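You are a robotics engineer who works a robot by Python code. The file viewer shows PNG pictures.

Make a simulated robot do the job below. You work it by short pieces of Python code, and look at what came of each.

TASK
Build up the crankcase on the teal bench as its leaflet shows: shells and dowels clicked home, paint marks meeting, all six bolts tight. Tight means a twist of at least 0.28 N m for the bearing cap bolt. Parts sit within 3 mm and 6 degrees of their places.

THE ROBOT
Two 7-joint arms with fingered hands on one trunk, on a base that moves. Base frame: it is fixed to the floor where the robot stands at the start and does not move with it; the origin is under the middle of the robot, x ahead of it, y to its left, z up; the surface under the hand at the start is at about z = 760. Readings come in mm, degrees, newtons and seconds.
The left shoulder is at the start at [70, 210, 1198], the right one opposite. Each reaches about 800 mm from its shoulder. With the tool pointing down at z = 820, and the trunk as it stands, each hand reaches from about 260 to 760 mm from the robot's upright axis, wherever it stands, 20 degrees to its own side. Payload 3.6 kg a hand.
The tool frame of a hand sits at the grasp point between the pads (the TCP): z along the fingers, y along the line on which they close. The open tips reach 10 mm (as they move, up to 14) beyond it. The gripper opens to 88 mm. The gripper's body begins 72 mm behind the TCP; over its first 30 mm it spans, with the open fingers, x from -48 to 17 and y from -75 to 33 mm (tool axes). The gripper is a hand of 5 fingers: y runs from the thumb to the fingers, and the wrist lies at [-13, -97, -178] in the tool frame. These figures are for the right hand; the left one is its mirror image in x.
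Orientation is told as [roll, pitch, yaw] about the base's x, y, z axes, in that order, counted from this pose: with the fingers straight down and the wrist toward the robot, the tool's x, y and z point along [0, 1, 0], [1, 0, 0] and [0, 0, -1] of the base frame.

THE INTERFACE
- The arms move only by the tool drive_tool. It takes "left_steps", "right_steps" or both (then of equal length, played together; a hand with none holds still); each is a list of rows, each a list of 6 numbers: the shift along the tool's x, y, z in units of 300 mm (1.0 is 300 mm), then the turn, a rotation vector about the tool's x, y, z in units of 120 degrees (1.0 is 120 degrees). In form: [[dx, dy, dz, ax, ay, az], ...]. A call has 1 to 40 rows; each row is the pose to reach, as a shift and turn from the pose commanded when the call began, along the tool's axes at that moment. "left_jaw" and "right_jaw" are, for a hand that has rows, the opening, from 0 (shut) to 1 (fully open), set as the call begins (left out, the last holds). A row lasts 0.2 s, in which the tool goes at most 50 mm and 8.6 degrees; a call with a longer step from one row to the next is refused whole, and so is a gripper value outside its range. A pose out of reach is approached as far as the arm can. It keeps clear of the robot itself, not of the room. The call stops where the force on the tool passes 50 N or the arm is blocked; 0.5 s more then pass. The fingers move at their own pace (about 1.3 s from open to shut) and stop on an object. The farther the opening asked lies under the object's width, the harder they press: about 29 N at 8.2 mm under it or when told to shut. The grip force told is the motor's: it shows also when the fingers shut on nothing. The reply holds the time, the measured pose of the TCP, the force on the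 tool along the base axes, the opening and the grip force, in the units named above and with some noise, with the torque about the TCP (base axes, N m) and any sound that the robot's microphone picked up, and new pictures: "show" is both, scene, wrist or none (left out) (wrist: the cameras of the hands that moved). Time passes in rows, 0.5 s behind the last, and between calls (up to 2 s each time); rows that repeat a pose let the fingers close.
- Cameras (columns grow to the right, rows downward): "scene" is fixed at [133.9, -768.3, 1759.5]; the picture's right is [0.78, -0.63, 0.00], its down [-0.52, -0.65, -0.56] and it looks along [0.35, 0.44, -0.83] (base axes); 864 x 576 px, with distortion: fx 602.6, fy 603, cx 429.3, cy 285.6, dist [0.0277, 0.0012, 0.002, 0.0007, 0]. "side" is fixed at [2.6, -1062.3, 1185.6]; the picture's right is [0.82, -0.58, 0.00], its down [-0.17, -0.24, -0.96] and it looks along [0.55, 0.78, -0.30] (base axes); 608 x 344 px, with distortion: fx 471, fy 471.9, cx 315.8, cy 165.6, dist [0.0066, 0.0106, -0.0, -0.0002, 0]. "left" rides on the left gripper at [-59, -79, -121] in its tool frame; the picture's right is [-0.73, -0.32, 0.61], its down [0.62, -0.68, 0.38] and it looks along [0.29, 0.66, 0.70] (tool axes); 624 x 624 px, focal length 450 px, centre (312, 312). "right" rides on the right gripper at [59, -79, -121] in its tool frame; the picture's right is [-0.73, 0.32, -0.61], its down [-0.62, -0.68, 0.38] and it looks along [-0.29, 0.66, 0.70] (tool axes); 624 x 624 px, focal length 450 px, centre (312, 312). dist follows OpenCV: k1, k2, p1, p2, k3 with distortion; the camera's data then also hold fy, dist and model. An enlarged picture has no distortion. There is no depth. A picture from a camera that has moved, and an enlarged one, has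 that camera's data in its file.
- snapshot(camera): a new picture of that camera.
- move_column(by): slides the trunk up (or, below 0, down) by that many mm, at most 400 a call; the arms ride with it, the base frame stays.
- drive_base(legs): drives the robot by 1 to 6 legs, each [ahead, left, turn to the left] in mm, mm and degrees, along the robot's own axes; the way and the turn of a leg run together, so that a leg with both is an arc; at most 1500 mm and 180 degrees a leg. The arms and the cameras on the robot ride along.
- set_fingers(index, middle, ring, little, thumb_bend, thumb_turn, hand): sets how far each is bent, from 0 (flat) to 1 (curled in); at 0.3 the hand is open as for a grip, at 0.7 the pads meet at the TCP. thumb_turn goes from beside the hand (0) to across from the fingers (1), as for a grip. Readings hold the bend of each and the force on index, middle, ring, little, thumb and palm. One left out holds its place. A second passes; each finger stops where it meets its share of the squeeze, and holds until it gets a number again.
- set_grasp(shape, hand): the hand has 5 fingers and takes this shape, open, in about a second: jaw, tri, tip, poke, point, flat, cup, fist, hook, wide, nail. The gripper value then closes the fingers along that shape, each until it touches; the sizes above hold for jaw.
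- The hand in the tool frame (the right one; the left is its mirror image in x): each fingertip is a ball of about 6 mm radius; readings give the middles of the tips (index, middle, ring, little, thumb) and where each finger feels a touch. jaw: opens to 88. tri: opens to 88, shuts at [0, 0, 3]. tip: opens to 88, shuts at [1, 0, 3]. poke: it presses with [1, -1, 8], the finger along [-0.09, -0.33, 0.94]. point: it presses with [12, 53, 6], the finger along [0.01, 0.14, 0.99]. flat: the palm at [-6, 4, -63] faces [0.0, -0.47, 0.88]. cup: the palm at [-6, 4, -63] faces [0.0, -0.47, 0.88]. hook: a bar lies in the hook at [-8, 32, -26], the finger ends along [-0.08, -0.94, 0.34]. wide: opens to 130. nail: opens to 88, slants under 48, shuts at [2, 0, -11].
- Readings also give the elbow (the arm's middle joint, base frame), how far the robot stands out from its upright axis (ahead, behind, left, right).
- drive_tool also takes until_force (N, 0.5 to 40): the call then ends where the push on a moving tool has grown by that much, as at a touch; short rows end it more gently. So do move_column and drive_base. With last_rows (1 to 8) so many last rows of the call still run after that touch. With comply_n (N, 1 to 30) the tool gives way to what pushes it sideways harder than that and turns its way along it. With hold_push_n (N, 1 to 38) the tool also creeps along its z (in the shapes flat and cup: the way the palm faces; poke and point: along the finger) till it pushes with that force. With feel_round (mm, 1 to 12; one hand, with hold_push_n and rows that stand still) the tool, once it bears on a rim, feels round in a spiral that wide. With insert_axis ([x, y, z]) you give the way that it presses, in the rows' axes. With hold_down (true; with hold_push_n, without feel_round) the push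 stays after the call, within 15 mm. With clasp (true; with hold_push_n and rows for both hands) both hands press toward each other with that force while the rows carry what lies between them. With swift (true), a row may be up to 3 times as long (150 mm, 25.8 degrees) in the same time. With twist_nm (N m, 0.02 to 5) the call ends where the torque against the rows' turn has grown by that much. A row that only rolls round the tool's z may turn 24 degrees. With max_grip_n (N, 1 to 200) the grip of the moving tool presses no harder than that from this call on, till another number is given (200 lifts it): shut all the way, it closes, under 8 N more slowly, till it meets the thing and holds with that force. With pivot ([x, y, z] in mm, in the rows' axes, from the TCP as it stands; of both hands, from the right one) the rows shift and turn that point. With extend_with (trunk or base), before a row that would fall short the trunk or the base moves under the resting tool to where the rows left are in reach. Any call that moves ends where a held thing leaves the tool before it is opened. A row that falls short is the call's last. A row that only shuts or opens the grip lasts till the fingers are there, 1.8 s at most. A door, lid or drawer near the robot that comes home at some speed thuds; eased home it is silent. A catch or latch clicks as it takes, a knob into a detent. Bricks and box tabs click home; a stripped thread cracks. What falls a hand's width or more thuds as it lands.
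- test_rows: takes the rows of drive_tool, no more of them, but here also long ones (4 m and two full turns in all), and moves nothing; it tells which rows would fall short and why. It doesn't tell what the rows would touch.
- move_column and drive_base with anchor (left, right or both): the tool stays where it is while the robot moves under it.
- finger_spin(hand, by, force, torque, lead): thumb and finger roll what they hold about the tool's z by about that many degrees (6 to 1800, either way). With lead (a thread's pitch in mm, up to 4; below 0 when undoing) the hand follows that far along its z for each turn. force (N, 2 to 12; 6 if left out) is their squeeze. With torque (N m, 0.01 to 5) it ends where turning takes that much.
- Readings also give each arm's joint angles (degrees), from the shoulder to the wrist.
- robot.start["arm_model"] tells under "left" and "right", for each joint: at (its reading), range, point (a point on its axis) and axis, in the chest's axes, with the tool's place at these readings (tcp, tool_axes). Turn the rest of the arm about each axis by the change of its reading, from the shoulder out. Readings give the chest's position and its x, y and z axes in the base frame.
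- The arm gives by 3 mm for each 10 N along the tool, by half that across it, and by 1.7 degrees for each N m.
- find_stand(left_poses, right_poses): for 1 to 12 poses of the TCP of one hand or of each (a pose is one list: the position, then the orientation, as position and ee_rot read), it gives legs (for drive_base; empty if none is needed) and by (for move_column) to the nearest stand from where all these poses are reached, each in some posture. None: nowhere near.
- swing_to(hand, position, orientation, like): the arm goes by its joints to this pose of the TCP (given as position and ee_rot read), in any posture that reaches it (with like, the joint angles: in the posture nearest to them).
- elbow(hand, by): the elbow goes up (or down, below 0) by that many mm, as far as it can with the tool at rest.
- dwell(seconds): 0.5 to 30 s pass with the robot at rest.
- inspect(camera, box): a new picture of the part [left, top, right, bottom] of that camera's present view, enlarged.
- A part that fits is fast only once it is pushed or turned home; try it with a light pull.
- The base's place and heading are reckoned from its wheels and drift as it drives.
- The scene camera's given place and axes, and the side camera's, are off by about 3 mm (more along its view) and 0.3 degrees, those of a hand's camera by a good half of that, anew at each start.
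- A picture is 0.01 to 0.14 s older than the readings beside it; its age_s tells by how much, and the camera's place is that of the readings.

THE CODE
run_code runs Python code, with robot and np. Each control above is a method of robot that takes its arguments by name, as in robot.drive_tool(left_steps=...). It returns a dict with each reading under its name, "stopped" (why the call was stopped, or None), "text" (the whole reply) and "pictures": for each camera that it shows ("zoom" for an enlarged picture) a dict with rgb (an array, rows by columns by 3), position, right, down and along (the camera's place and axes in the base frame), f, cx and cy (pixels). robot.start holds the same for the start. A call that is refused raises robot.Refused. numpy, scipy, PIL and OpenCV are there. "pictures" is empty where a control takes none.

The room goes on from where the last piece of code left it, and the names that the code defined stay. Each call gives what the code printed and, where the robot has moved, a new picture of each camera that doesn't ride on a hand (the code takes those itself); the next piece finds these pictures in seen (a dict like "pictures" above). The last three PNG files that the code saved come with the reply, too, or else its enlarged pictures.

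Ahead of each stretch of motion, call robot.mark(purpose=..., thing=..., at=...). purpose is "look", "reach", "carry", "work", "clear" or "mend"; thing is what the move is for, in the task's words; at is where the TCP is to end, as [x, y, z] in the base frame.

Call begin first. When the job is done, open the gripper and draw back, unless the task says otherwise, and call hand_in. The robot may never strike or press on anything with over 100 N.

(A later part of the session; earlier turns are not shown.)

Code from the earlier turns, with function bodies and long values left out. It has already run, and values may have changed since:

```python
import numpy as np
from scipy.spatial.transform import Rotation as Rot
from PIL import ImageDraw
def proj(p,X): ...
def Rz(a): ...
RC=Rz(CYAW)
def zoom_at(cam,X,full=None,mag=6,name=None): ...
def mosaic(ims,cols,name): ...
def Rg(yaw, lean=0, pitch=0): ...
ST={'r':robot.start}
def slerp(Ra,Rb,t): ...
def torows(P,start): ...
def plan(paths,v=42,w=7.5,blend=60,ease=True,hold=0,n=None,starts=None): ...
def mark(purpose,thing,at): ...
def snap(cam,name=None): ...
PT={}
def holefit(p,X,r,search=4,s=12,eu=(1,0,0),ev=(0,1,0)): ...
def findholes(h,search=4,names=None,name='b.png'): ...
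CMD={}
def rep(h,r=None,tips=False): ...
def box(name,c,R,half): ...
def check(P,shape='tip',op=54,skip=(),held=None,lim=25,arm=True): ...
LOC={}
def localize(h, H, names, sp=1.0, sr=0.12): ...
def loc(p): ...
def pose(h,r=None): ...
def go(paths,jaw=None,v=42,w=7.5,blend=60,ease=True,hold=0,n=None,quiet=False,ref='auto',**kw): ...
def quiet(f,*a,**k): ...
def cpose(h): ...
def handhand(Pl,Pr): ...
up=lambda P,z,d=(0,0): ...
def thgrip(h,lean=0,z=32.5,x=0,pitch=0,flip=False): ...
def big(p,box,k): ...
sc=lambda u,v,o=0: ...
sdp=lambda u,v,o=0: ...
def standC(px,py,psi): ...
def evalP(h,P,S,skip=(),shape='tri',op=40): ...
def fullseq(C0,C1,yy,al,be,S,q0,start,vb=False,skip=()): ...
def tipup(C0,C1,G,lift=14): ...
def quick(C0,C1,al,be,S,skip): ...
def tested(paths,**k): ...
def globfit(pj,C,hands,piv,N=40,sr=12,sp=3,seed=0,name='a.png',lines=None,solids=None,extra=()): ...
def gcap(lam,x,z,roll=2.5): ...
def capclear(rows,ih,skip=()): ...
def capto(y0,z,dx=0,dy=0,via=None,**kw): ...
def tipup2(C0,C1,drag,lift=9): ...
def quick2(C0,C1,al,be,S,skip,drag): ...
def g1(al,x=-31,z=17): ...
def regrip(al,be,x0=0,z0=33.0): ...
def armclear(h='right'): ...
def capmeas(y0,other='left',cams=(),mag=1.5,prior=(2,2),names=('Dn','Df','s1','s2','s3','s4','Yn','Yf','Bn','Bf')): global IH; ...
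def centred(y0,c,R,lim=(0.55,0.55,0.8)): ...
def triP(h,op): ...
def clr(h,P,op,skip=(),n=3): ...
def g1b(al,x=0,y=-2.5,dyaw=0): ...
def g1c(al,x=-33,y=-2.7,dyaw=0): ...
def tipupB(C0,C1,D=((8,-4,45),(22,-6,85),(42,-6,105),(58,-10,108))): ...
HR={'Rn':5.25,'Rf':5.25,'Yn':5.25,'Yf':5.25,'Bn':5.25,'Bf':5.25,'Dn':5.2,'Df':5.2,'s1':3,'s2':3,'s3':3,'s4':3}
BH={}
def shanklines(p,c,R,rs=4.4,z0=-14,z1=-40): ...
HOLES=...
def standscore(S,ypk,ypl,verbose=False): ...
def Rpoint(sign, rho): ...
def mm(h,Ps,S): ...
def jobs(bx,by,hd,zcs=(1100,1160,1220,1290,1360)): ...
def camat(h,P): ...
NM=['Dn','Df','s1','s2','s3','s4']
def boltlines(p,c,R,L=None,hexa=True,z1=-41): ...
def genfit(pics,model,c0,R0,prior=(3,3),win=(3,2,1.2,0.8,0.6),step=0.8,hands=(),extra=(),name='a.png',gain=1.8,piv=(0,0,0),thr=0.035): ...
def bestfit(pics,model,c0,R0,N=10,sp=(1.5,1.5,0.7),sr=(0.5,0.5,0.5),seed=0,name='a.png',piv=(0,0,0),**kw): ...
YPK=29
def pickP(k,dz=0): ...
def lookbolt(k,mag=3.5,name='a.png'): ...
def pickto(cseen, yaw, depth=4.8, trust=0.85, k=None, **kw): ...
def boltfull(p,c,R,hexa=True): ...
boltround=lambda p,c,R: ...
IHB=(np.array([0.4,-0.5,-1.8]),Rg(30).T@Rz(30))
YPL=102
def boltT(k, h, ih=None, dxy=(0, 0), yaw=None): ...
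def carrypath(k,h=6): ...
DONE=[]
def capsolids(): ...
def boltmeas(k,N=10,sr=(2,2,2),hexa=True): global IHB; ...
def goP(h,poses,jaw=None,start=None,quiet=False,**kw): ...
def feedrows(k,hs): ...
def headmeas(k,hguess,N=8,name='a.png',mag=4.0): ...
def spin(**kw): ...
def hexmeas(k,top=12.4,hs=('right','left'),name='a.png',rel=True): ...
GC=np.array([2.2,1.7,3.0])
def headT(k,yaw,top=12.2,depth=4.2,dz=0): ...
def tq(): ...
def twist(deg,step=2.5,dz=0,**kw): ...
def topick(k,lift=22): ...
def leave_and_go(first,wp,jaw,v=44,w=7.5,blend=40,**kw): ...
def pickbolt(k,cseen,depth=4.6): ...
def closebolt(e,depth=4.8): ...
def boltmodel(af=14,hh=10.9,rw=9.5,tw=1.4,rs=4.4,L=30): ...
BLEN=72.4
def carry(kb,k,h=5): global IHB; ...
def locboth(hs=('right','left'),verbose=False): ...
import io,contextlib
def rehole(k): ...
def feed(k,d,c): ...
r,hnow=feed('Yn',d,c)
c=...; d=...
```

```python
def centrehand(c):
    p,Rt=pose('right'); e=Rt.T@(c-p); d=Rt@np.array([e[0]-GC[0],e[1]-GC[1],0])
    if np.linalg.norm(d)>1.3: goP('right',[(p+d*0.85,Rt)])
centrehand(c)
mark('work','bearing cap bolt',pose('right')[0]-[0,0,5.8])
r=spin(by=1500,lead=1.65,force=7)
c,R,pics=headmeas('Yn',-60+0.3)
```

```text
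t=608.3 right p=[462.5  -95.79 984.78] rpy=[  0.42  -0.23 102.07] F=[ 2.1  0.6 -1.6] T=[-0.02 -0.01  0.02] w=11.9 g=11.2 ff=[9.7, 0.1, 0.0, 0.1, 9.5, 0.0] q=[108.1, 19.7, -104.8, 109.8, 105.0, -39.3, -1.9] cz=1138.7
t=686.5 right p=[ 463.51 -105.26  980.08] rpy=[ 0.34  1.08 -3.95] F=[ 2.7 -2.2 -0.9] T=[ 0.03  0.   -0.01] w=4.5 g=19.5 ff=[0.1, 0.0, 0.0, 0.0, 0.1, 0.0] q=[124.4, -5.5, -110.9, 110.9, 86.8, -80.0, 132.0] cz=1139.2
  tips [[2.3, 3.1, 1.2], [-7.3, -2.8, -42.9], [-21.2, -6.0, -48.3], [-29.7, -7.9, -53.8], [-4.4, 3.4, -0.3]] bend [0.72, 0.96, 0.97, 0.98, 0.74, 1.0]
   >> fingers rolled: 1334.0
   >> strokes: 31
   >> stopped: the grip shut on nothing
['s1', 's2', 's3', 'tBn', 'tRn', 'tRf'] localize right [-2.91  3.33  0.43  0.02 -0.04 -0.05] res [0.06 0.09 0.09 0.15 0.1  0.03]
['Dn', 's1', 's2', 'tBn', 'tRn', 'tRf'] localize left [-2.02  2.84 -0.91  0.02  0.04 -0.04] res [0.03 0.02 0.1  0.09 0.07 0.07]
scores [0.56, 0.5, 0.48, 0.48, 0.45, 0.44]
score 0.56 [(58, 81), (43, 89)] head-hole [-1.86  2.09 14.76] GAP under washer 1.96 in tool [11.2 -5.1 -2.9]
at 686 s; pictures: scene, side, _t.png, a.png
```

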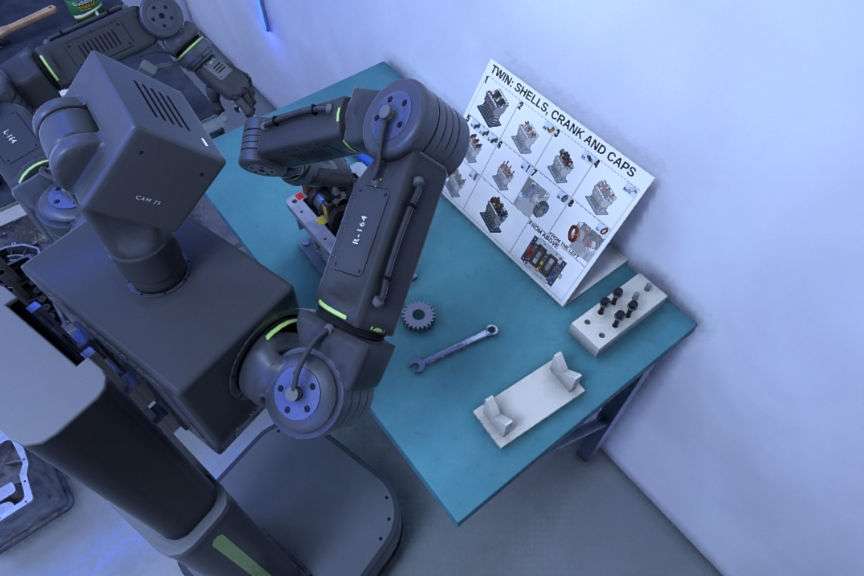

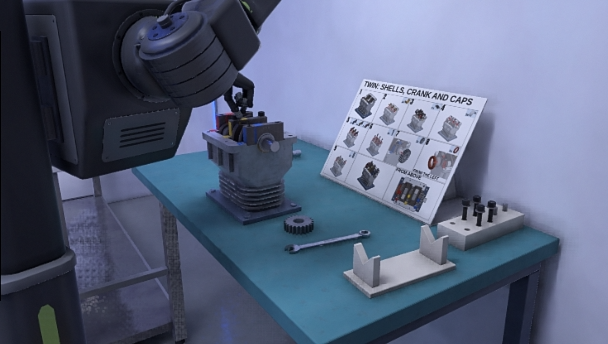

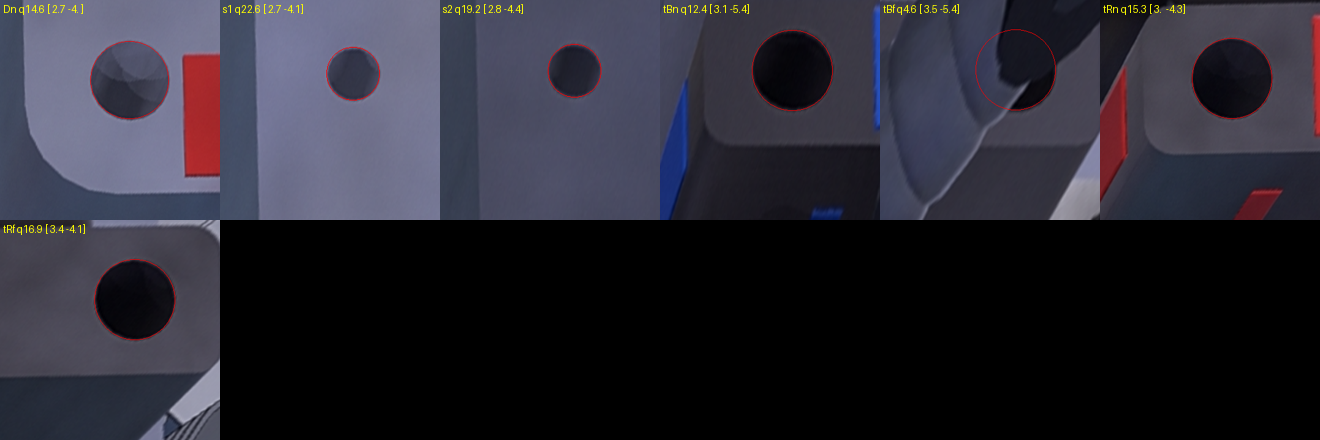

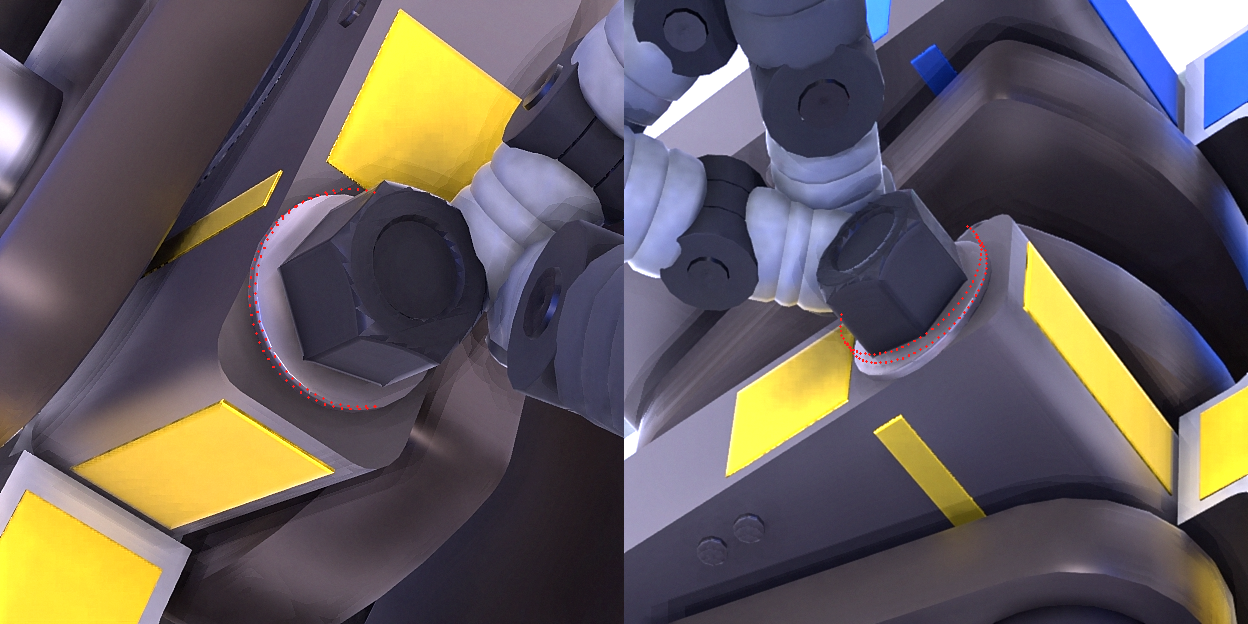

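```python
a,cH=hexmeas('Yn',top=12.2)
box('hYn',HOLES['Yn']+[0,0,6.1],np.eye(3),[8,8,6.1]); HEX={'Yf':11,'Yn':a}
p,Rt=pose('right'); wp=topick('A2')
first=[(p+[0,-2,4],Rt),(p+[0,-4,14],Rt)]
wp2=[(p+[3,-12,34],Rt)]+wp[1:]
P,rows=plan({'right':wp2},44,7.5,40,True,0,None,{'right':first[-1]}); check(P,'tip',25)
print(robot.test_rows(right_steps=torows(first+P['right'],pose('right')))['text'].split('\n')[0], min(handhand(pose('left'),q) for q in P['right']))
```

```text
['s1', 's2', 's3', 'tBn', 'tRn', 'tRf'] localize right [-2.91  3.33  0.43  0.02 -0.04 -0.05] res [0.06 0.09 0.09 0.15 0.1  0.03]
['Dn', 's1', 's2', 'tBn', 'tRn', 'tRf'] localize left [-2.03  2.88 -0.86  0.02  0.05 -0.03] res [0.02 0.01 0.09 0.08 0.06 0.06]
HEX flats at 13.6 scores [(0.58, 13), (0.58, 14), (0.56, 16), (0.55, 15), (0.47, 36)] top-hole [ 0.26  0.76 12.18] in tool [10.  -2.9 -0.4]
right hand clearance {'hYn': (20.7, 0, (0, -19, 3)), 'bA2': (19.8, 14, (0, -19, 3)), 'bA3': (21.2, 14, (0, 19, 3))} 
   arm (min,max over elbow, row) {} 
   margins [15, 19, 17, 12, 11, 11, 13, 17, 22, 26, 31, 35, 39, 41, 42]
every row is in reach 146.68349530329093
at 686 s; pictures: scene, side, _t.png, a.png
```

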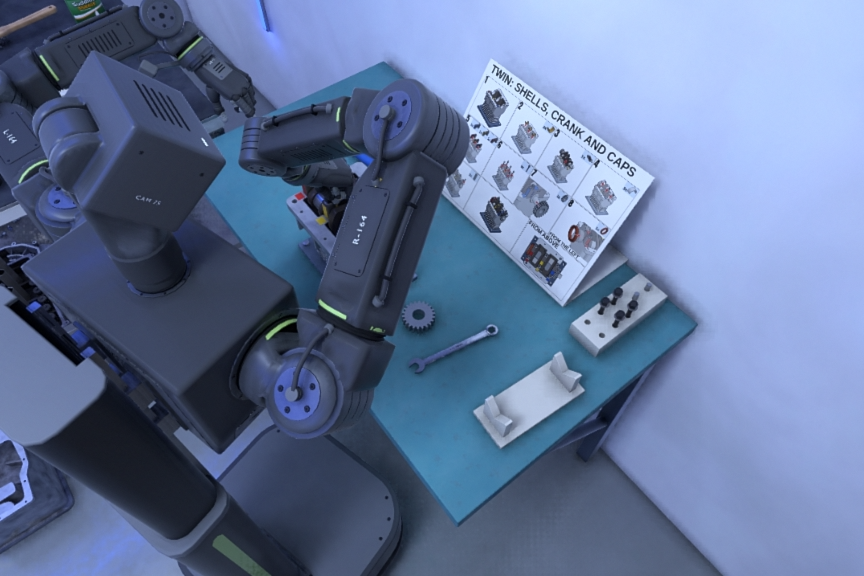

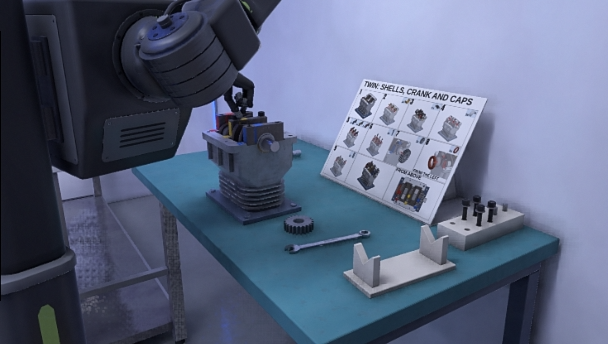

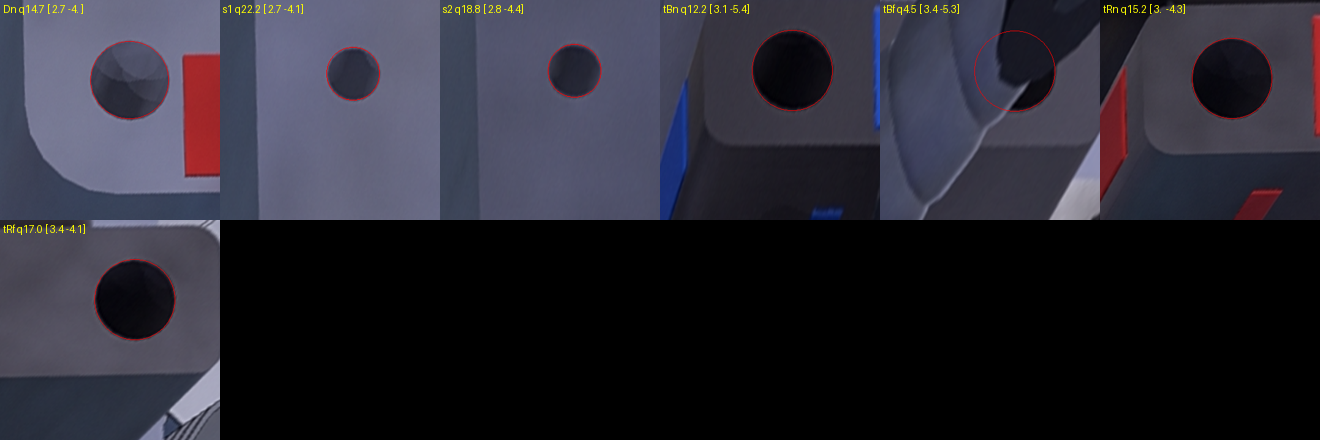

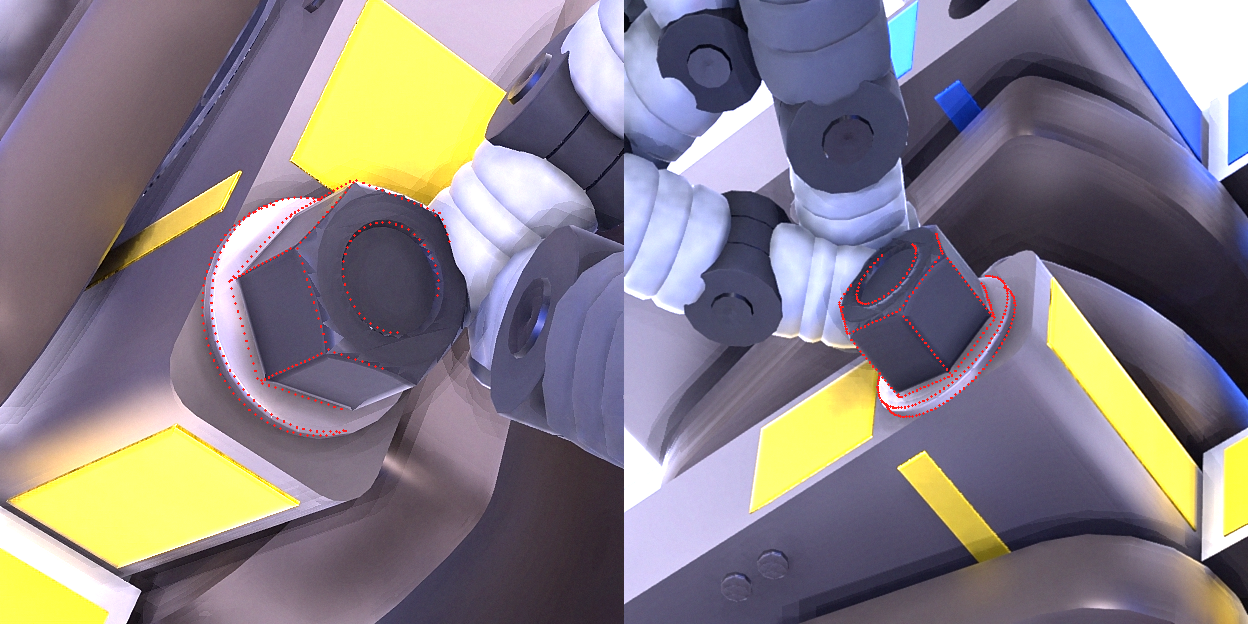

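```python
wp2=[(p+[3,-12,34],Rg(5)),(wp[1][0],Rg(40)),(wp[2][0],Rg(32)),wp[3],wp[4]]
P,rows=plan({'right':wp2},44,7.5,40,True,0,None,{'right':first[-1]})
tx=robot.test_rows(right_steps=torows(first+P['right'],pose('right')))['text'].split('\n')[0]; print(tx); assert tx=='every row is in reach'
mark('reach','bearing cap bolt',pickP('A2')[0])
CMD.pop('right',None); LOC.clear(); p,Rt=pose('right'); first=[(p+[0,-2,4],Rt),(p+[0,-4,14],Rt)]
r=leave_and_go(first,wp2,25/88,max_grip_n=12)
rep('right',tips=True)
c,R,z=lookbolt('A2')
```

```text
every row is in reach
t=691.8 right p=[ 772.97 -499.98  864.92] rpy=[ 0.   -0.08 29.15] F=[-0.3  0.1  0.4] T=[-0.01 -0.01  0.01] w=25.1 g=0.0 ff=[0.0, 0.1, 0.0, 0.0, 0.0, 0.0] q=[101.1, 61.9, -123.3, 83.6, 93.7, -30.3, 7.0] cz=1136.7
t=691.8 right p=[ 772.97 -499.98  864.92] rpy=[ 0.   -0.08 29.15] F=[-0.3  0.1  0.4] T=[-0.01 -0.01  0.01] w=25.1 g=0.0 ff=[0.0, 0.1, 0.0, 0.0, 0.0, 0.0] q=[101.1, 61.9, -123.3, 83.6, 93.7, -30.3, 7.0] cz=1136.7
  tips [[0.0, 18.6, 3.0], [-7.1, -3.0, -39.4], [-20.4, -6.5, -46.6], [-30.2, -6.7, -51.8], [0.1, -19.1, 2.1]] bend [0.58, 0.93, 0.95, 0.96, 0.58, 1.0]
scores [0.67, 0.66, 0.66, 0.66, 0.65, 0.65]
A2 seen [ 774.11 -502.26  835.8 ] d [ 0.6  -0.89  0.01] yaw 30.807621694278716 score 0.66 [(156, 228)] in tool [-2.32 -0.87 29.15]
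at 692 s; pictures: scene, side, a.png
```

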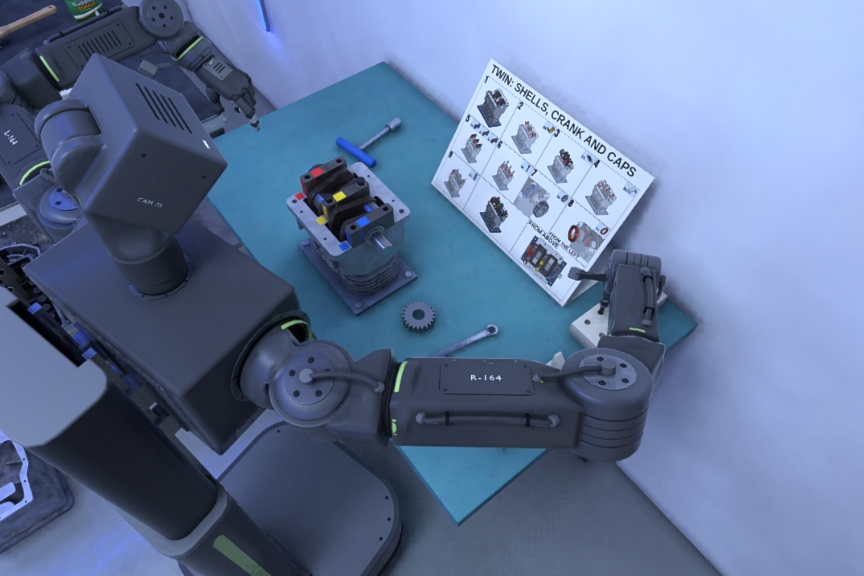

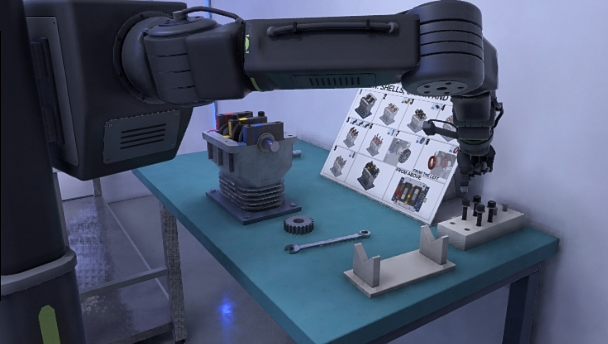

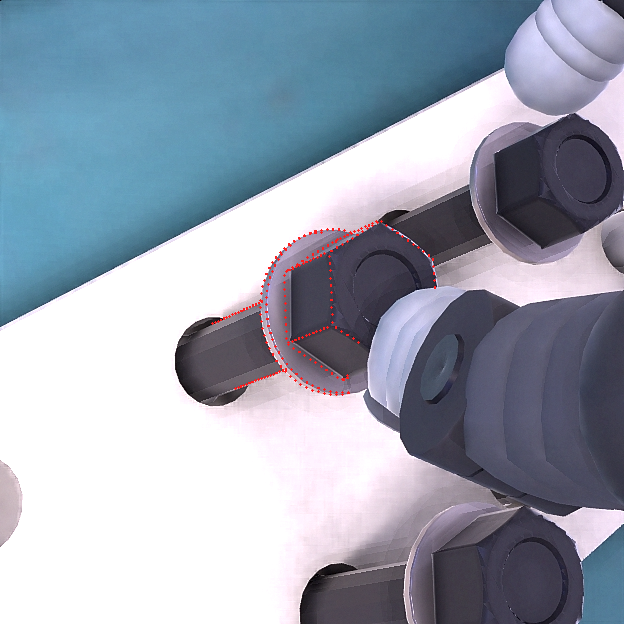

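```python
PRE=np.array([0.6,-0.2])
def pickbolt(k,cseen,depth=4.8):
    Rt=Rg(YPK+0.5); pc_,Rc_=cpose('right'); p0,R0=pose('right')
    p=cseen-[0,0,depth]-Rt@np.r_[PRE,3.0]; T=(p0+(p-pc_),Rt@Rc_.T@R0)
    r=go({'right':[up(T,13),T]},v=14,w=3,blend=6,ref='meas',quiet=True)
    z=zoom_at('right',BH[k]-[0,0,15],snap('right'),3.5)
    c,R,s,n=bestfit([z],boltlines,cseen,Rz(29),N=8,sp=(1.2,1.2,0.0),sr=(0,0,2),prior=(3,3,0.15,0.3,0.3,3),hands=('right',),name='b.png')
    p,Rt=cpose('right'); e=Rt.T@(c-p); print('before closing',round(s,2),'in tool',e.round(1),ST['r']['right_force'],ST['r']['right_finger forces']); return e
def closebolt(e,depth=4.8):
    p,Rt=pose('right'); d=Rt@((e-np.r_[PRE,3.0-depth])*0.6)
    r=goP('right',[(p+d,Rt)]*3,jaw=0.0,max_grip_n=12); print(r['right_fingertips'][0],r['right_fingertips'][4]); return r
az=np.array([np.radians(1.6),np.radians(2.2),-1.0]); az/=np.linalg.norm(az); B_=Rg(30).T@Rz(30); ax=np.cross(B_[:,2],az)
IH0=(np.array([2.6,2.5,-1.9]),Rot.from_rotvec(ax).as_matrix()@B_); print(np.degrees(IH0[1][:2,2]))
e=pickbolt('A2',c)
assert np.abs(e-np.r_[PRE,-1.8]).max()<2.5
r=closebolt(e); assert 5<r['right_gripper_width']<15
r=carry('A2','Bf',h=4.5)
rehole('Bf')
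c,R,d,pics=boltmeas('Bf')
```

```text
[1.6 2.2]
scores [0.75, 0.74, 0.74, 0.74, 0.74, 0.74]
before closing 0.75 in tool [ 0.8 -0.8 -3.7] [-0.7, 0.2, -0.4] [0.0, 0.0, 0.1, 0.0, 0.1, 0.0]
t=694.4 right p=[ 774.28 -502.23  833.91] rpy=[ 0.04 -0.07 29.27] F=[-0.2 -0.1 -0.2] T=[ 0.01 -0.01  0.03] w=10.6 g=12.3 ff=[10.6, 0.1, 0.0, 0.0, 10.3, 0.1] q=[96.1, 60.6, -122.7, 80.8, 94.2, -26.4, 5.7] cz=1136.7
[3.2, 8.1, 2.5] [-0.8, -12.8, 1.8]
right hand clearance {'rack': (21.1, 0, (0, 0, 66)), 'capB': (1.8, 14, (0, 0, 66)), 'crankin': (12.8, 14, (0, 0, 66)), 'sh': (23.9, 14, (0, 0, 66))} 
   arm (min,max over elbow, row) {} 
   margins []
every row is in reach
t=698.9 right p=[ 527.18 -172.22 1044.23] rpy=[  1.68  -2.21 102.04] F=[ 0.3  0.  -0.5] T=[-0.01  0.    0.01] w=8.2 g=12.3 ff=[11.2, 0.0, 0.0, 0.0, 11.2, 0.0] q=[110.8, 35.0, -100.9, 106.8, 122.9, -49.9, -23.8] cz=1139.5
[1.5, 8.7, 3.6] [1.5, -12.2, 2.6]
hole Bf q 5.3 moved [-0.2  0.2  0. ]
['Dn', 'Df', 's1', 's2', 's3', 's4', 'tBn', 'tRn', 'tRf'] localize right [-0.14  1.67  1.26  0.03  0.01 -0.06] res [0.05 0.03 0.03 0.12 0.06 0.01 0.04 0.06 0.05]
['Dn', 's1', 's2', 'tBn', 'tRn', 'tRf'] localize left [-2.38  3.54 -0.61  0.1   0.06 -0.11] res [0.04 0.04 0.09 0.09 0.05 0.07]
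scores [0.74, 0.74, 0.74, 0.74, 0.73, 0.73]
score 0.73 [(189, 247), (204, 280)] TIP-hole [-0.33 -0.31  5.4 ] head-hole [ 1.46 -0.07 77.77] tilt [1.42 0.19] in tool [ 0.6  1.1 -1. ] [0.3 2.1]
at 699 s; pictures: scene, side, b.png, _t.png, a.png
```

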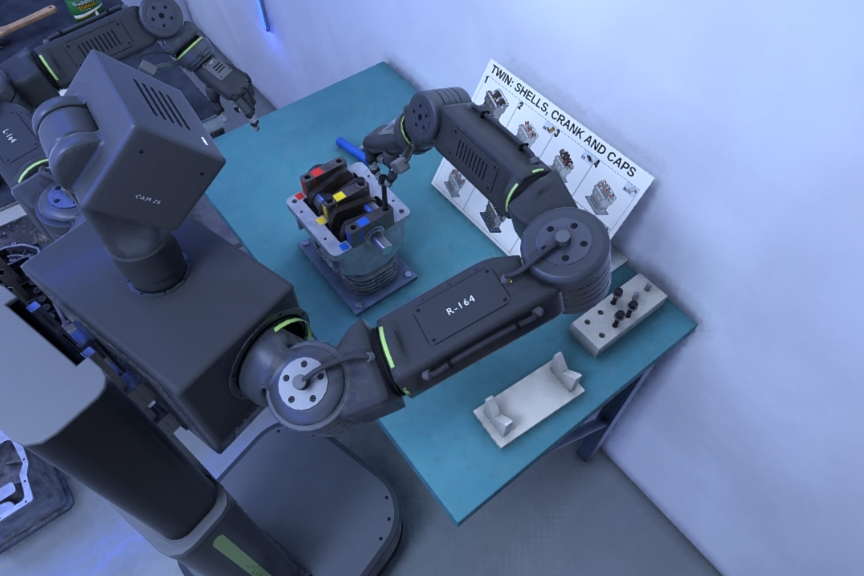

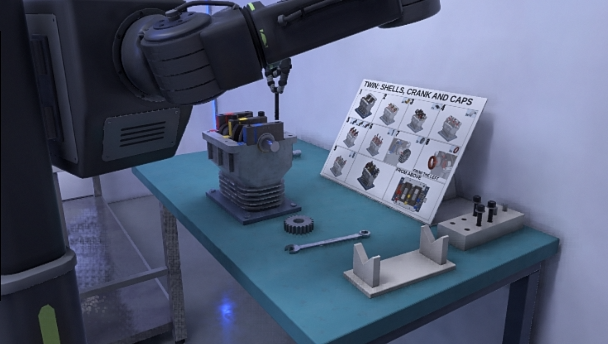

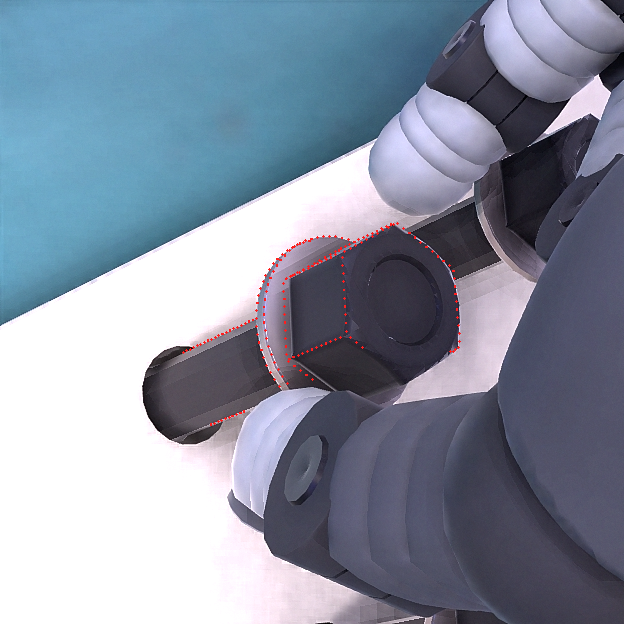

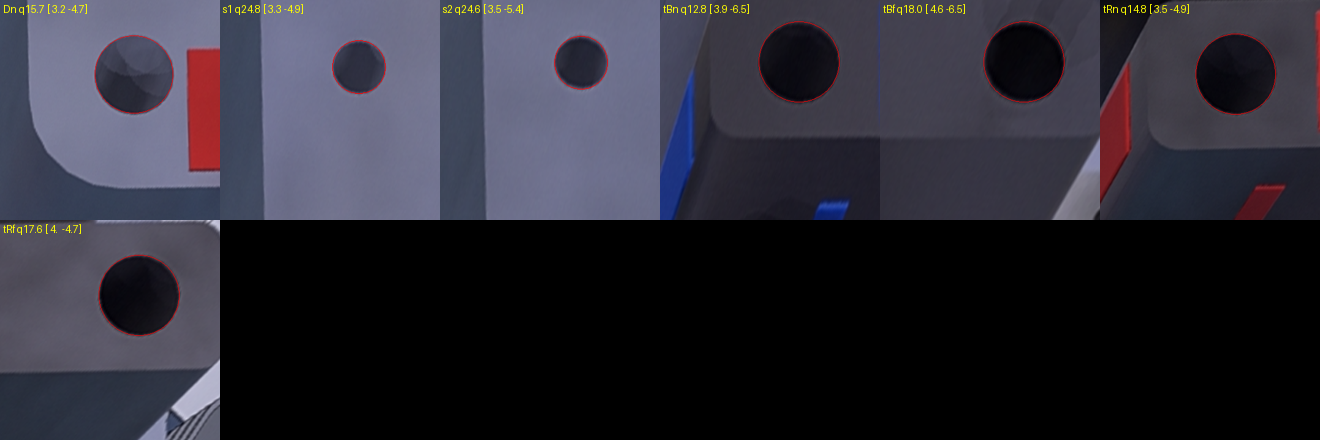

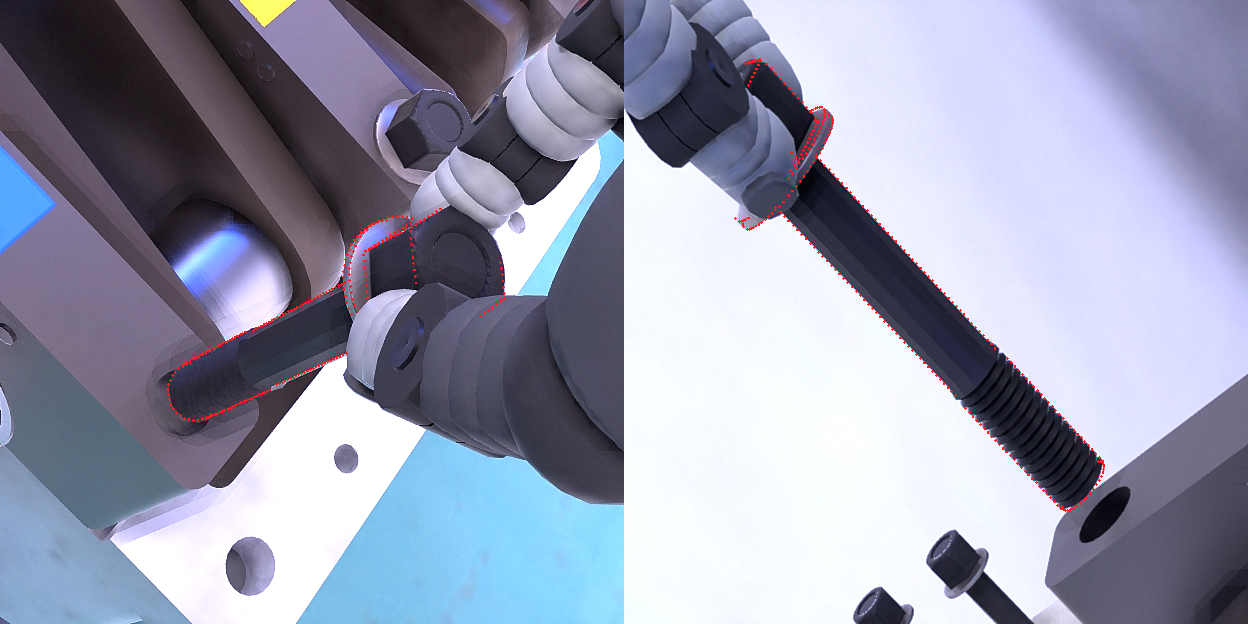

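```python
SOFF={'left':np.array([3.7,-5.3,0]),'right':np.zeros(3)}
def findholes(h,search=4,names=None,name='b.png',off=None):
    f=snap(h); out={}; ims=[]; off=np.zeros(3) if off is None else off
    for k in names or HR:
        u,v=proj(f,PT[k]+off)[0]
        if (PT[k]-f['position'])@f['along']<20 or not(12<u<612 and 12<v<612): continue
        z=zoom_at(h,PT[k]+off,f,4); X,q,im=holefit(z,PT[k]+off,HR[k],search); out[k]=(z,X,q)
        im=im.resize((220,220)); ImageDraw.Draw(im).text((3,3),'%s q%.1f %s'%(k,q,np.round(X-PT[k],1)[:2]),fill=(255,255,0)); ims.append(im)
    if ims and name: mosaic(ims,6,name)
    return out
def locboth(hs=('right','left'),verbose=False):
    for h in hs:
        names=NM+['t'+k for k in HOLES if k not in DONE]
        if h=='left' and SOFF.get('parked',True): names=[k for k in names if k not in('Df','s3','s4')]
        H=findholes(h,search=5.5,names=names,name=None,off=SOFF[h]); ok=[k for k in H if H[k][2]>(7.0 if k[0]=='t' else 9.5)]
        if len(ok)>=3:
            m=np.median([H[k][1]-PT[k] for k in ok],0); ok=[k for k in ok if np.linalg.norm(H[k][1]-PT[k]-m)<2.1]
            if h=='left': SOFF[h]=m
        if len(ok)>=2:
            buf=io.StringIO()
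            with contextlib.redirect_stdout(buf): localize(h,H,ok,sp=(4 if h=='left' else 1.8),sr=(0.4 if h=='left' else 0.18))
            print(ok,buf.getvalue().strip())
        else: print(h,'NOT localized',{k:round(v[2],1) for k,v in H.items()})
def feed(k,d,c):
    p,Rt=pose('right'); out=[]; h0=d[2]; corr=-(RC@np.array([d[0],d[1],0]))
    hs=([h0-1.0,(h0+1.2)/2-0.5,1.2] if h0>3.2 else [h0-0.2,h0-0.9])+[0.0,-1.4,-3.2,-6.5,-11.5,-16.5,-21.5,-26.5,-31.5,-36,-39.5,-42.5,-46,-49.5,-52,-53.5,-54.8,-56,-57.2]
    for h in hs:
        u=float(np.clip((-h-4)/28,0,1)); R1=slerp(Rt,Rg(YPL),u)
        head=(c+corr+[0,0,h-h0])*(1-u)+(HOLES[k]+[0,0,h+BLEN])*u
        ih=IHB[0]+u*0.5*np.r_[GC[:2]-IHB[0][:2],0]
        out.append((head-R1@ih,R1))
    r=goP('right',out,until_force=2.5); dz=(pose('right')[0]-p)[2]; print('went',round(dz,1),'tip now about',round(h0+dz,1)); return r,h0+dz
r,hnow=feed('Bf',d,c)
assert hnow<-45
DONE.append('Bf'); c,R,pics=headmeas('Bf',hnow,name='b.png')
mark('work','bearing cap bolt',pose('right')[0]-[0,0,5.8])
r=spin(by=1200,lead=1.65,force=7,torque=0.05)
a,cH=hexmeas('Bf',top=12.4)
```

```text
t=703.5 right p=[ 525.49 -171.33  985.47] rpy=[ -0.01   0.22 101.94] F=[ 0.3  1.9 -0.7] T=[ 0.03  0.   -0.04] w=7.5 g=12.4 ff=[11.9, 0.0, 0.0, 0.0, 10.5, 0.1] q=[107.3, 33.7, -106.2, 109.5, 114.2, -44.1, -21.1] cz=1140.0
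   >> stopped in row 21 (right hand): the force on the tool changed by as much as was asked; the commanded pose now lies on the row's line, as far along as the tool got
went -59.4 tip now about -54.0
['Dn', 'Df', 's1', 's2', 'tBn', 'tRn', 'tRf'] localize right [-0.82  1.61  0.29 -0.11  0.05 -0.02] res [0.05 0.11 0.02 0.13 0.03 0.09 0.1 ]
['Dn', 's1', 's2', 'tBn', 'tRn', 'tRf'] localize left [-2.44  3.65 -0.68  0.07  0.04 -0.11] res [0.01 0.02 0.04 0.04 0.05 0.04]
scores [0.77, 0.76, 0.76, 0.75, 0.75, 0.74]
score 0.74 [(48, 48), (48, 71)] head-hole [ 0.2  -0.15 18.14] GAP under washer 5.34 in tool [ 0.5  0.9 -0.9]
t=765.7 right p=[ 526.32 -172.82  979.9 ] rpy=[ 0.03  0.19 69.55] F=[-0.5 -0.6 -0.4] T=[ 0.02  0.   -0.03] w=20.6 g=0.0 ff=[0.0, 0.0, 0.0, 0.1, 0.0, 0.0] q=[104.6, 35.5, -102.1, 120.7, 76.6, -49.7, 37.8] cz=1139.6
  tips [[0.0, 16.8, 3.6], [-7.7, -2.7, -40.2], [-20.8, -6.2, -47.5], [-29.7, -6.1, -53.1], [0.4, -17.6, 3.6]] bend [0.59, 0.93, 0.95, 0.96, 0.6, 1.0]
   >> fingers rolled: 1200.0
   >> strokes: 27
['Dn', 's1', 'tBn', 'tRn', 'tRf'] localize right [-0.32  1.08 -0.24  0.03  0.01 -0.03] res [0.04 0.   0.02 0.03 0.05]
['Dn', 's1', 's2', 'tBn', 'tRn', 'tRf'] localize left [-2.47  3.72 -0.78  0.05  0.04 -0.12] res [0.01 0.02 0.02 0.03 0.05 0.04]
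HEX flats at 13.0 scores [(0.58, 13), (0.57, 13), (0.57, 14), (0.54, 16), (0.5, 55)] top-hole [ 0.2  -0.29 12.14] in tool [ 1.7  1.7 -1. ]
at 766 s; pictures: scene, side, b.png, a.png
```

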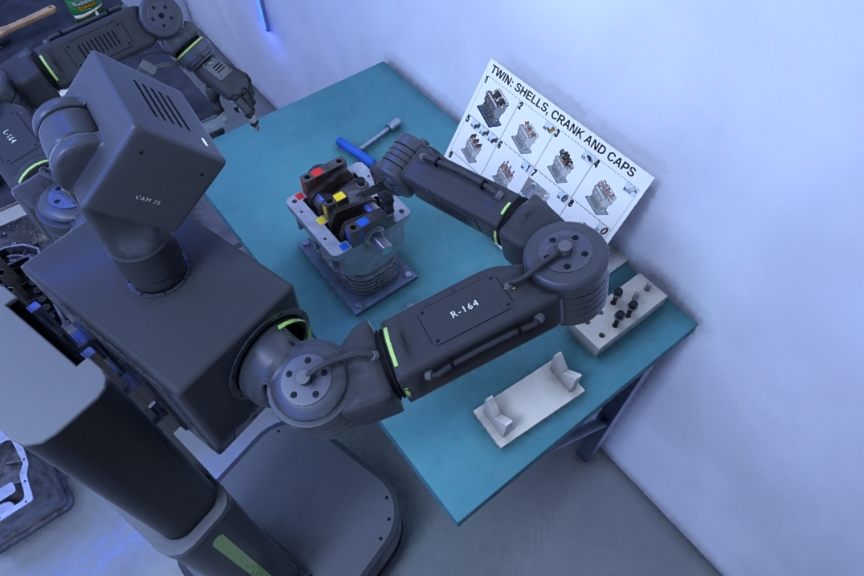

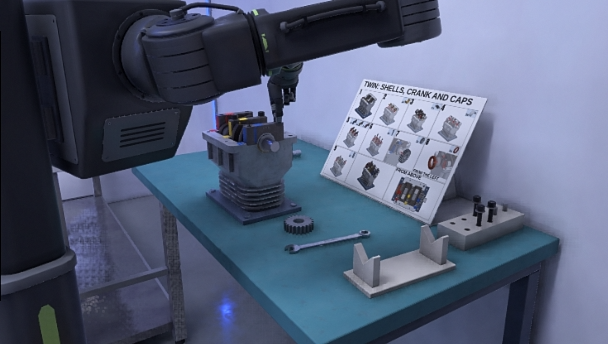

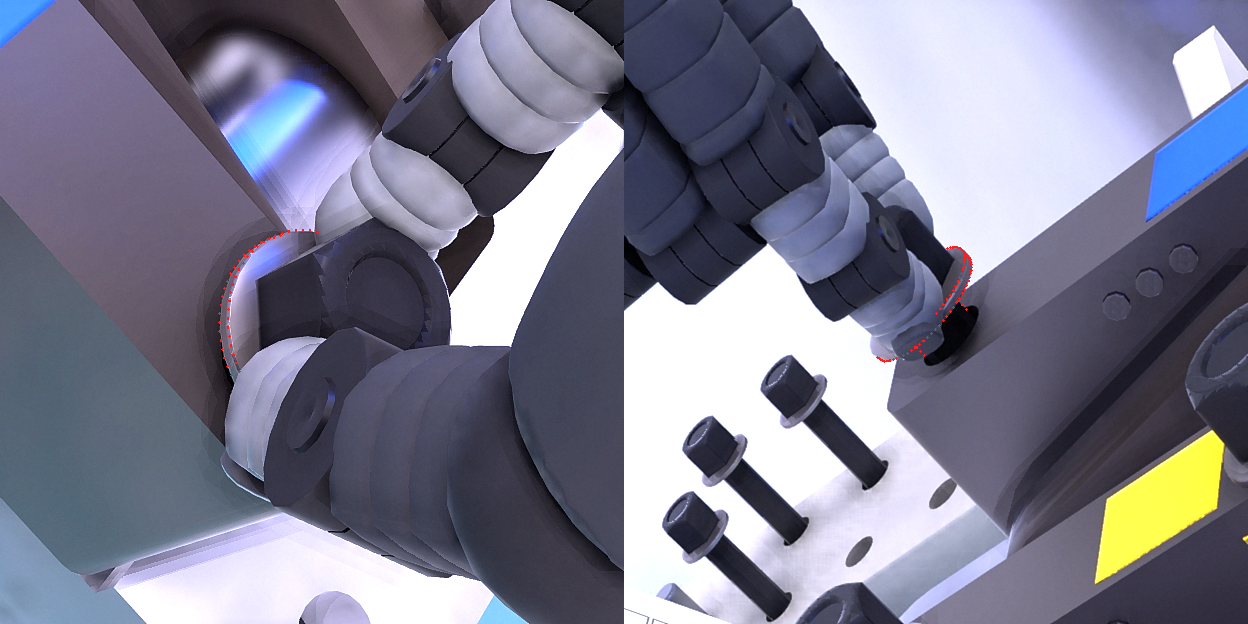

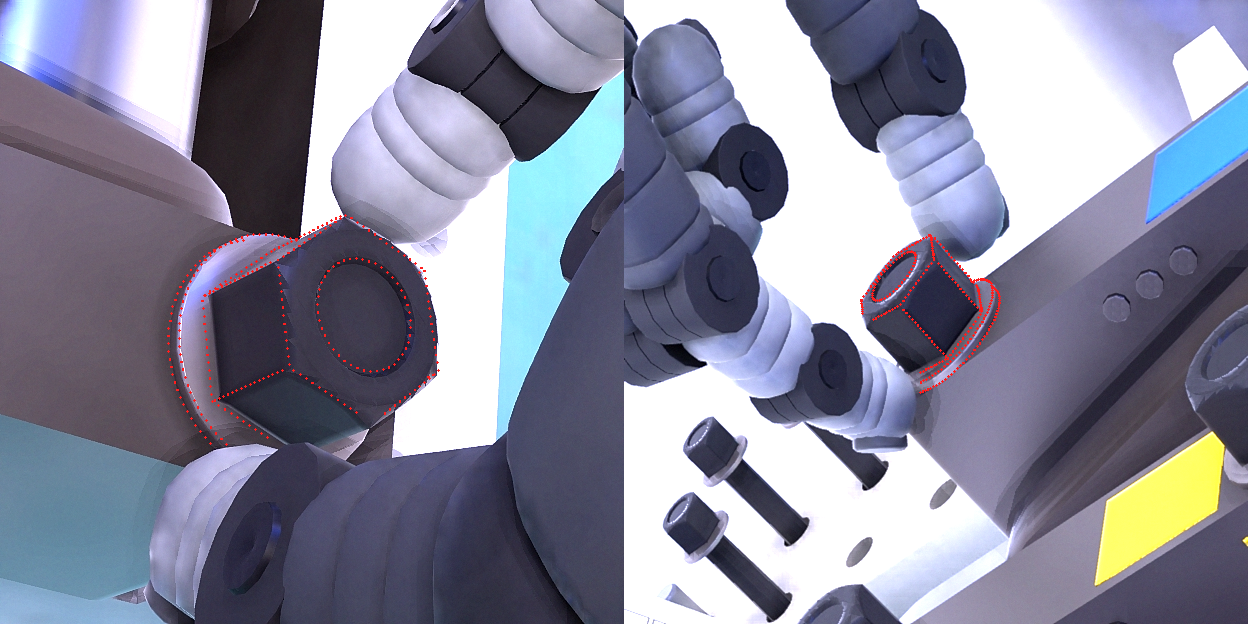

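```python
def nextbolt(kdone,kb,k):
    box('h'+kdone,HOLES[kdone]+[0,0,6.1],np.eye(3),[8,8,6.1])
    LOC.clear(); p,Rt=pose('right'); wp=topick(kb); first=[(p+[0,0,4],Rt),(p+[0,0,14],Rt)]
    wp2=[(p+[3,-8,36],Rt)]+wp[1:]
    P,rows=plan({'right':wp2},44,7.5,40,True,0,None,{'right':first[-1]}); check(P,'tip',25,arm=False)
    tx=robot.test_rows(right_steps=torows(first+P['right'],pose('right')))['text'].split('\n')[0]; assert tx=='every row is in reach',tx
    mark('reach','bearing cap bolt',pickP(kb)[0])
    r=leave_and_go(first,wp2,25/88,max_grip_n=12)
    c,R,z=lookbolt(kb,name='c.png'); assert np.linalg.norm(c-BH[kb])<6
    e=pickbolt(kb,c); assert np.abs(e-np.r_[PRE,-1.8]).max()<2.6
    r=closebolt(e); assert 5<r['right_gripper_width']<15
    r=carry(kb,k,h=4.5)
    rehole(k)
    return boltmeas(k)
HEX['Bf']=a
c,R,d,pics=nextbolt('Bf','B2','Bn')
```

```text
right hand clearance {'hBf': (17.3, 0, (0, 19, 3)), 'bB2': (19.8, 13, (0, -19, 3)), 'bB3': (20.9, 13, (0, 19, 3))} 
   arm (min,max over elbow, row) {} 
   margins []
t=770.0 right p=[ 773.84 -535.99  864.3 ] rpy=[ 0.01 -0.28 29.17] F=[ 0.2  0.2 -0.2] T=[-0.02  0.    0.04] w=22.3 g=0.0 ff=[0.0, 0.1, 0.0, 0.0, 0.0, 0.1] q=[88.7, 67.1, -106.7, 80.9, 93.7, -34.7, -1.9] cz=1142.8
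scores [0.7, 0.7, 0.7, 0.7, 0.7, 0.7]
B2 seen [ 774.22 -538.48  835.37] d [ 1.41 -0.96  0.02] yaw 28.753086513769045 score 0.71 [(171, 231)] in tool [-2.51 -1.43 28.49]
scores [0.78, 0.78, 0.77, 0.77, 0.77, 0.77]
before closing 0.76 in tool [ 2.  -1.1 -2.4] [-0.8, 0.1, -1.0] [0.0, 0.0, 0.0, 0.0, 0.0, 0.0]
t=772.8 right p=[ 773.54 -539.51  833.87] rpy=[-0.14  0.12 29.22] F=[0.5 0.1 1.8] T=[ 0.01 -0.01  0.  ] w=5.4 g=9.3 ff=[8.9, 0.1, 0.0, 0.0, 8.3, 0.0] q=[84.4, 65.3, -106.5, 77.7, 94.9, -31.4, -4.2] cz=1142.9
[0.7, 10.0, 3.5] [0.0, -12.3, 3.4]
right hand clearance {'rack': (21.4, 0, (0, 0, 66)), 'capB': (1.8, 15, (0, 0, 66)), 'crankin': (13.2, 15, (0, 0, 66)), 'sh': (23.1, 15, (0, 0, 66))} 
   arm (min,max over elbow, row) {} 
   margins []
every row is in reach
t=778.2 right p=[ 459.75 -172.97 1044.01] rpy=[  1.73  -2.48 102.17] F=[-1.2 -0.9  0.2] T=[-0.02 -0.03  0.02] w=4.8 g=5.3 ff=[7.1, 0.0, 0.0, 0.1, 7.2, 0.1] q=[106.2, 37.0, -92.3, 120.4, 110.5, -50.6, -6.0] cz=1138.6
[0.4, 9.9, 4.7] [1.3, -11.8, 2.5]
hole Bn q 5.7 moved [-0.05 -0.05  0.  ]
['Dn', 'Df', 's1', 's2', 's4', 'tRn'] localize right [-0.47  0.74 -0.63 -0.   -0.03 -0.07] res [0.04 0.05 0.04 0.11 0.02 0.07]
['Dn', 's1', 's2', 'tBn', 'tRn', 'tRf'] localize left [-2.37  3.77 -0.84  0.04  0.03 -0.14] res [0.02 0.02 0.01 0.02 0.04 0.02]
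scores [0.71, 0.71, 0.71, 0.71, 0.7, 0.7]
score 0.67 [(185, 289), (90, 109)] TIP-hole [-0.65 -3.24  5.46] head-hole [ 0.06 -3.44 77.86] tilt [ 0.56 -0.16] in tool [ 3.3  1.3 -1.4] [1.2 2.3]
at 778 s; pictures: scene, side, c.png, b.png, a.png
```

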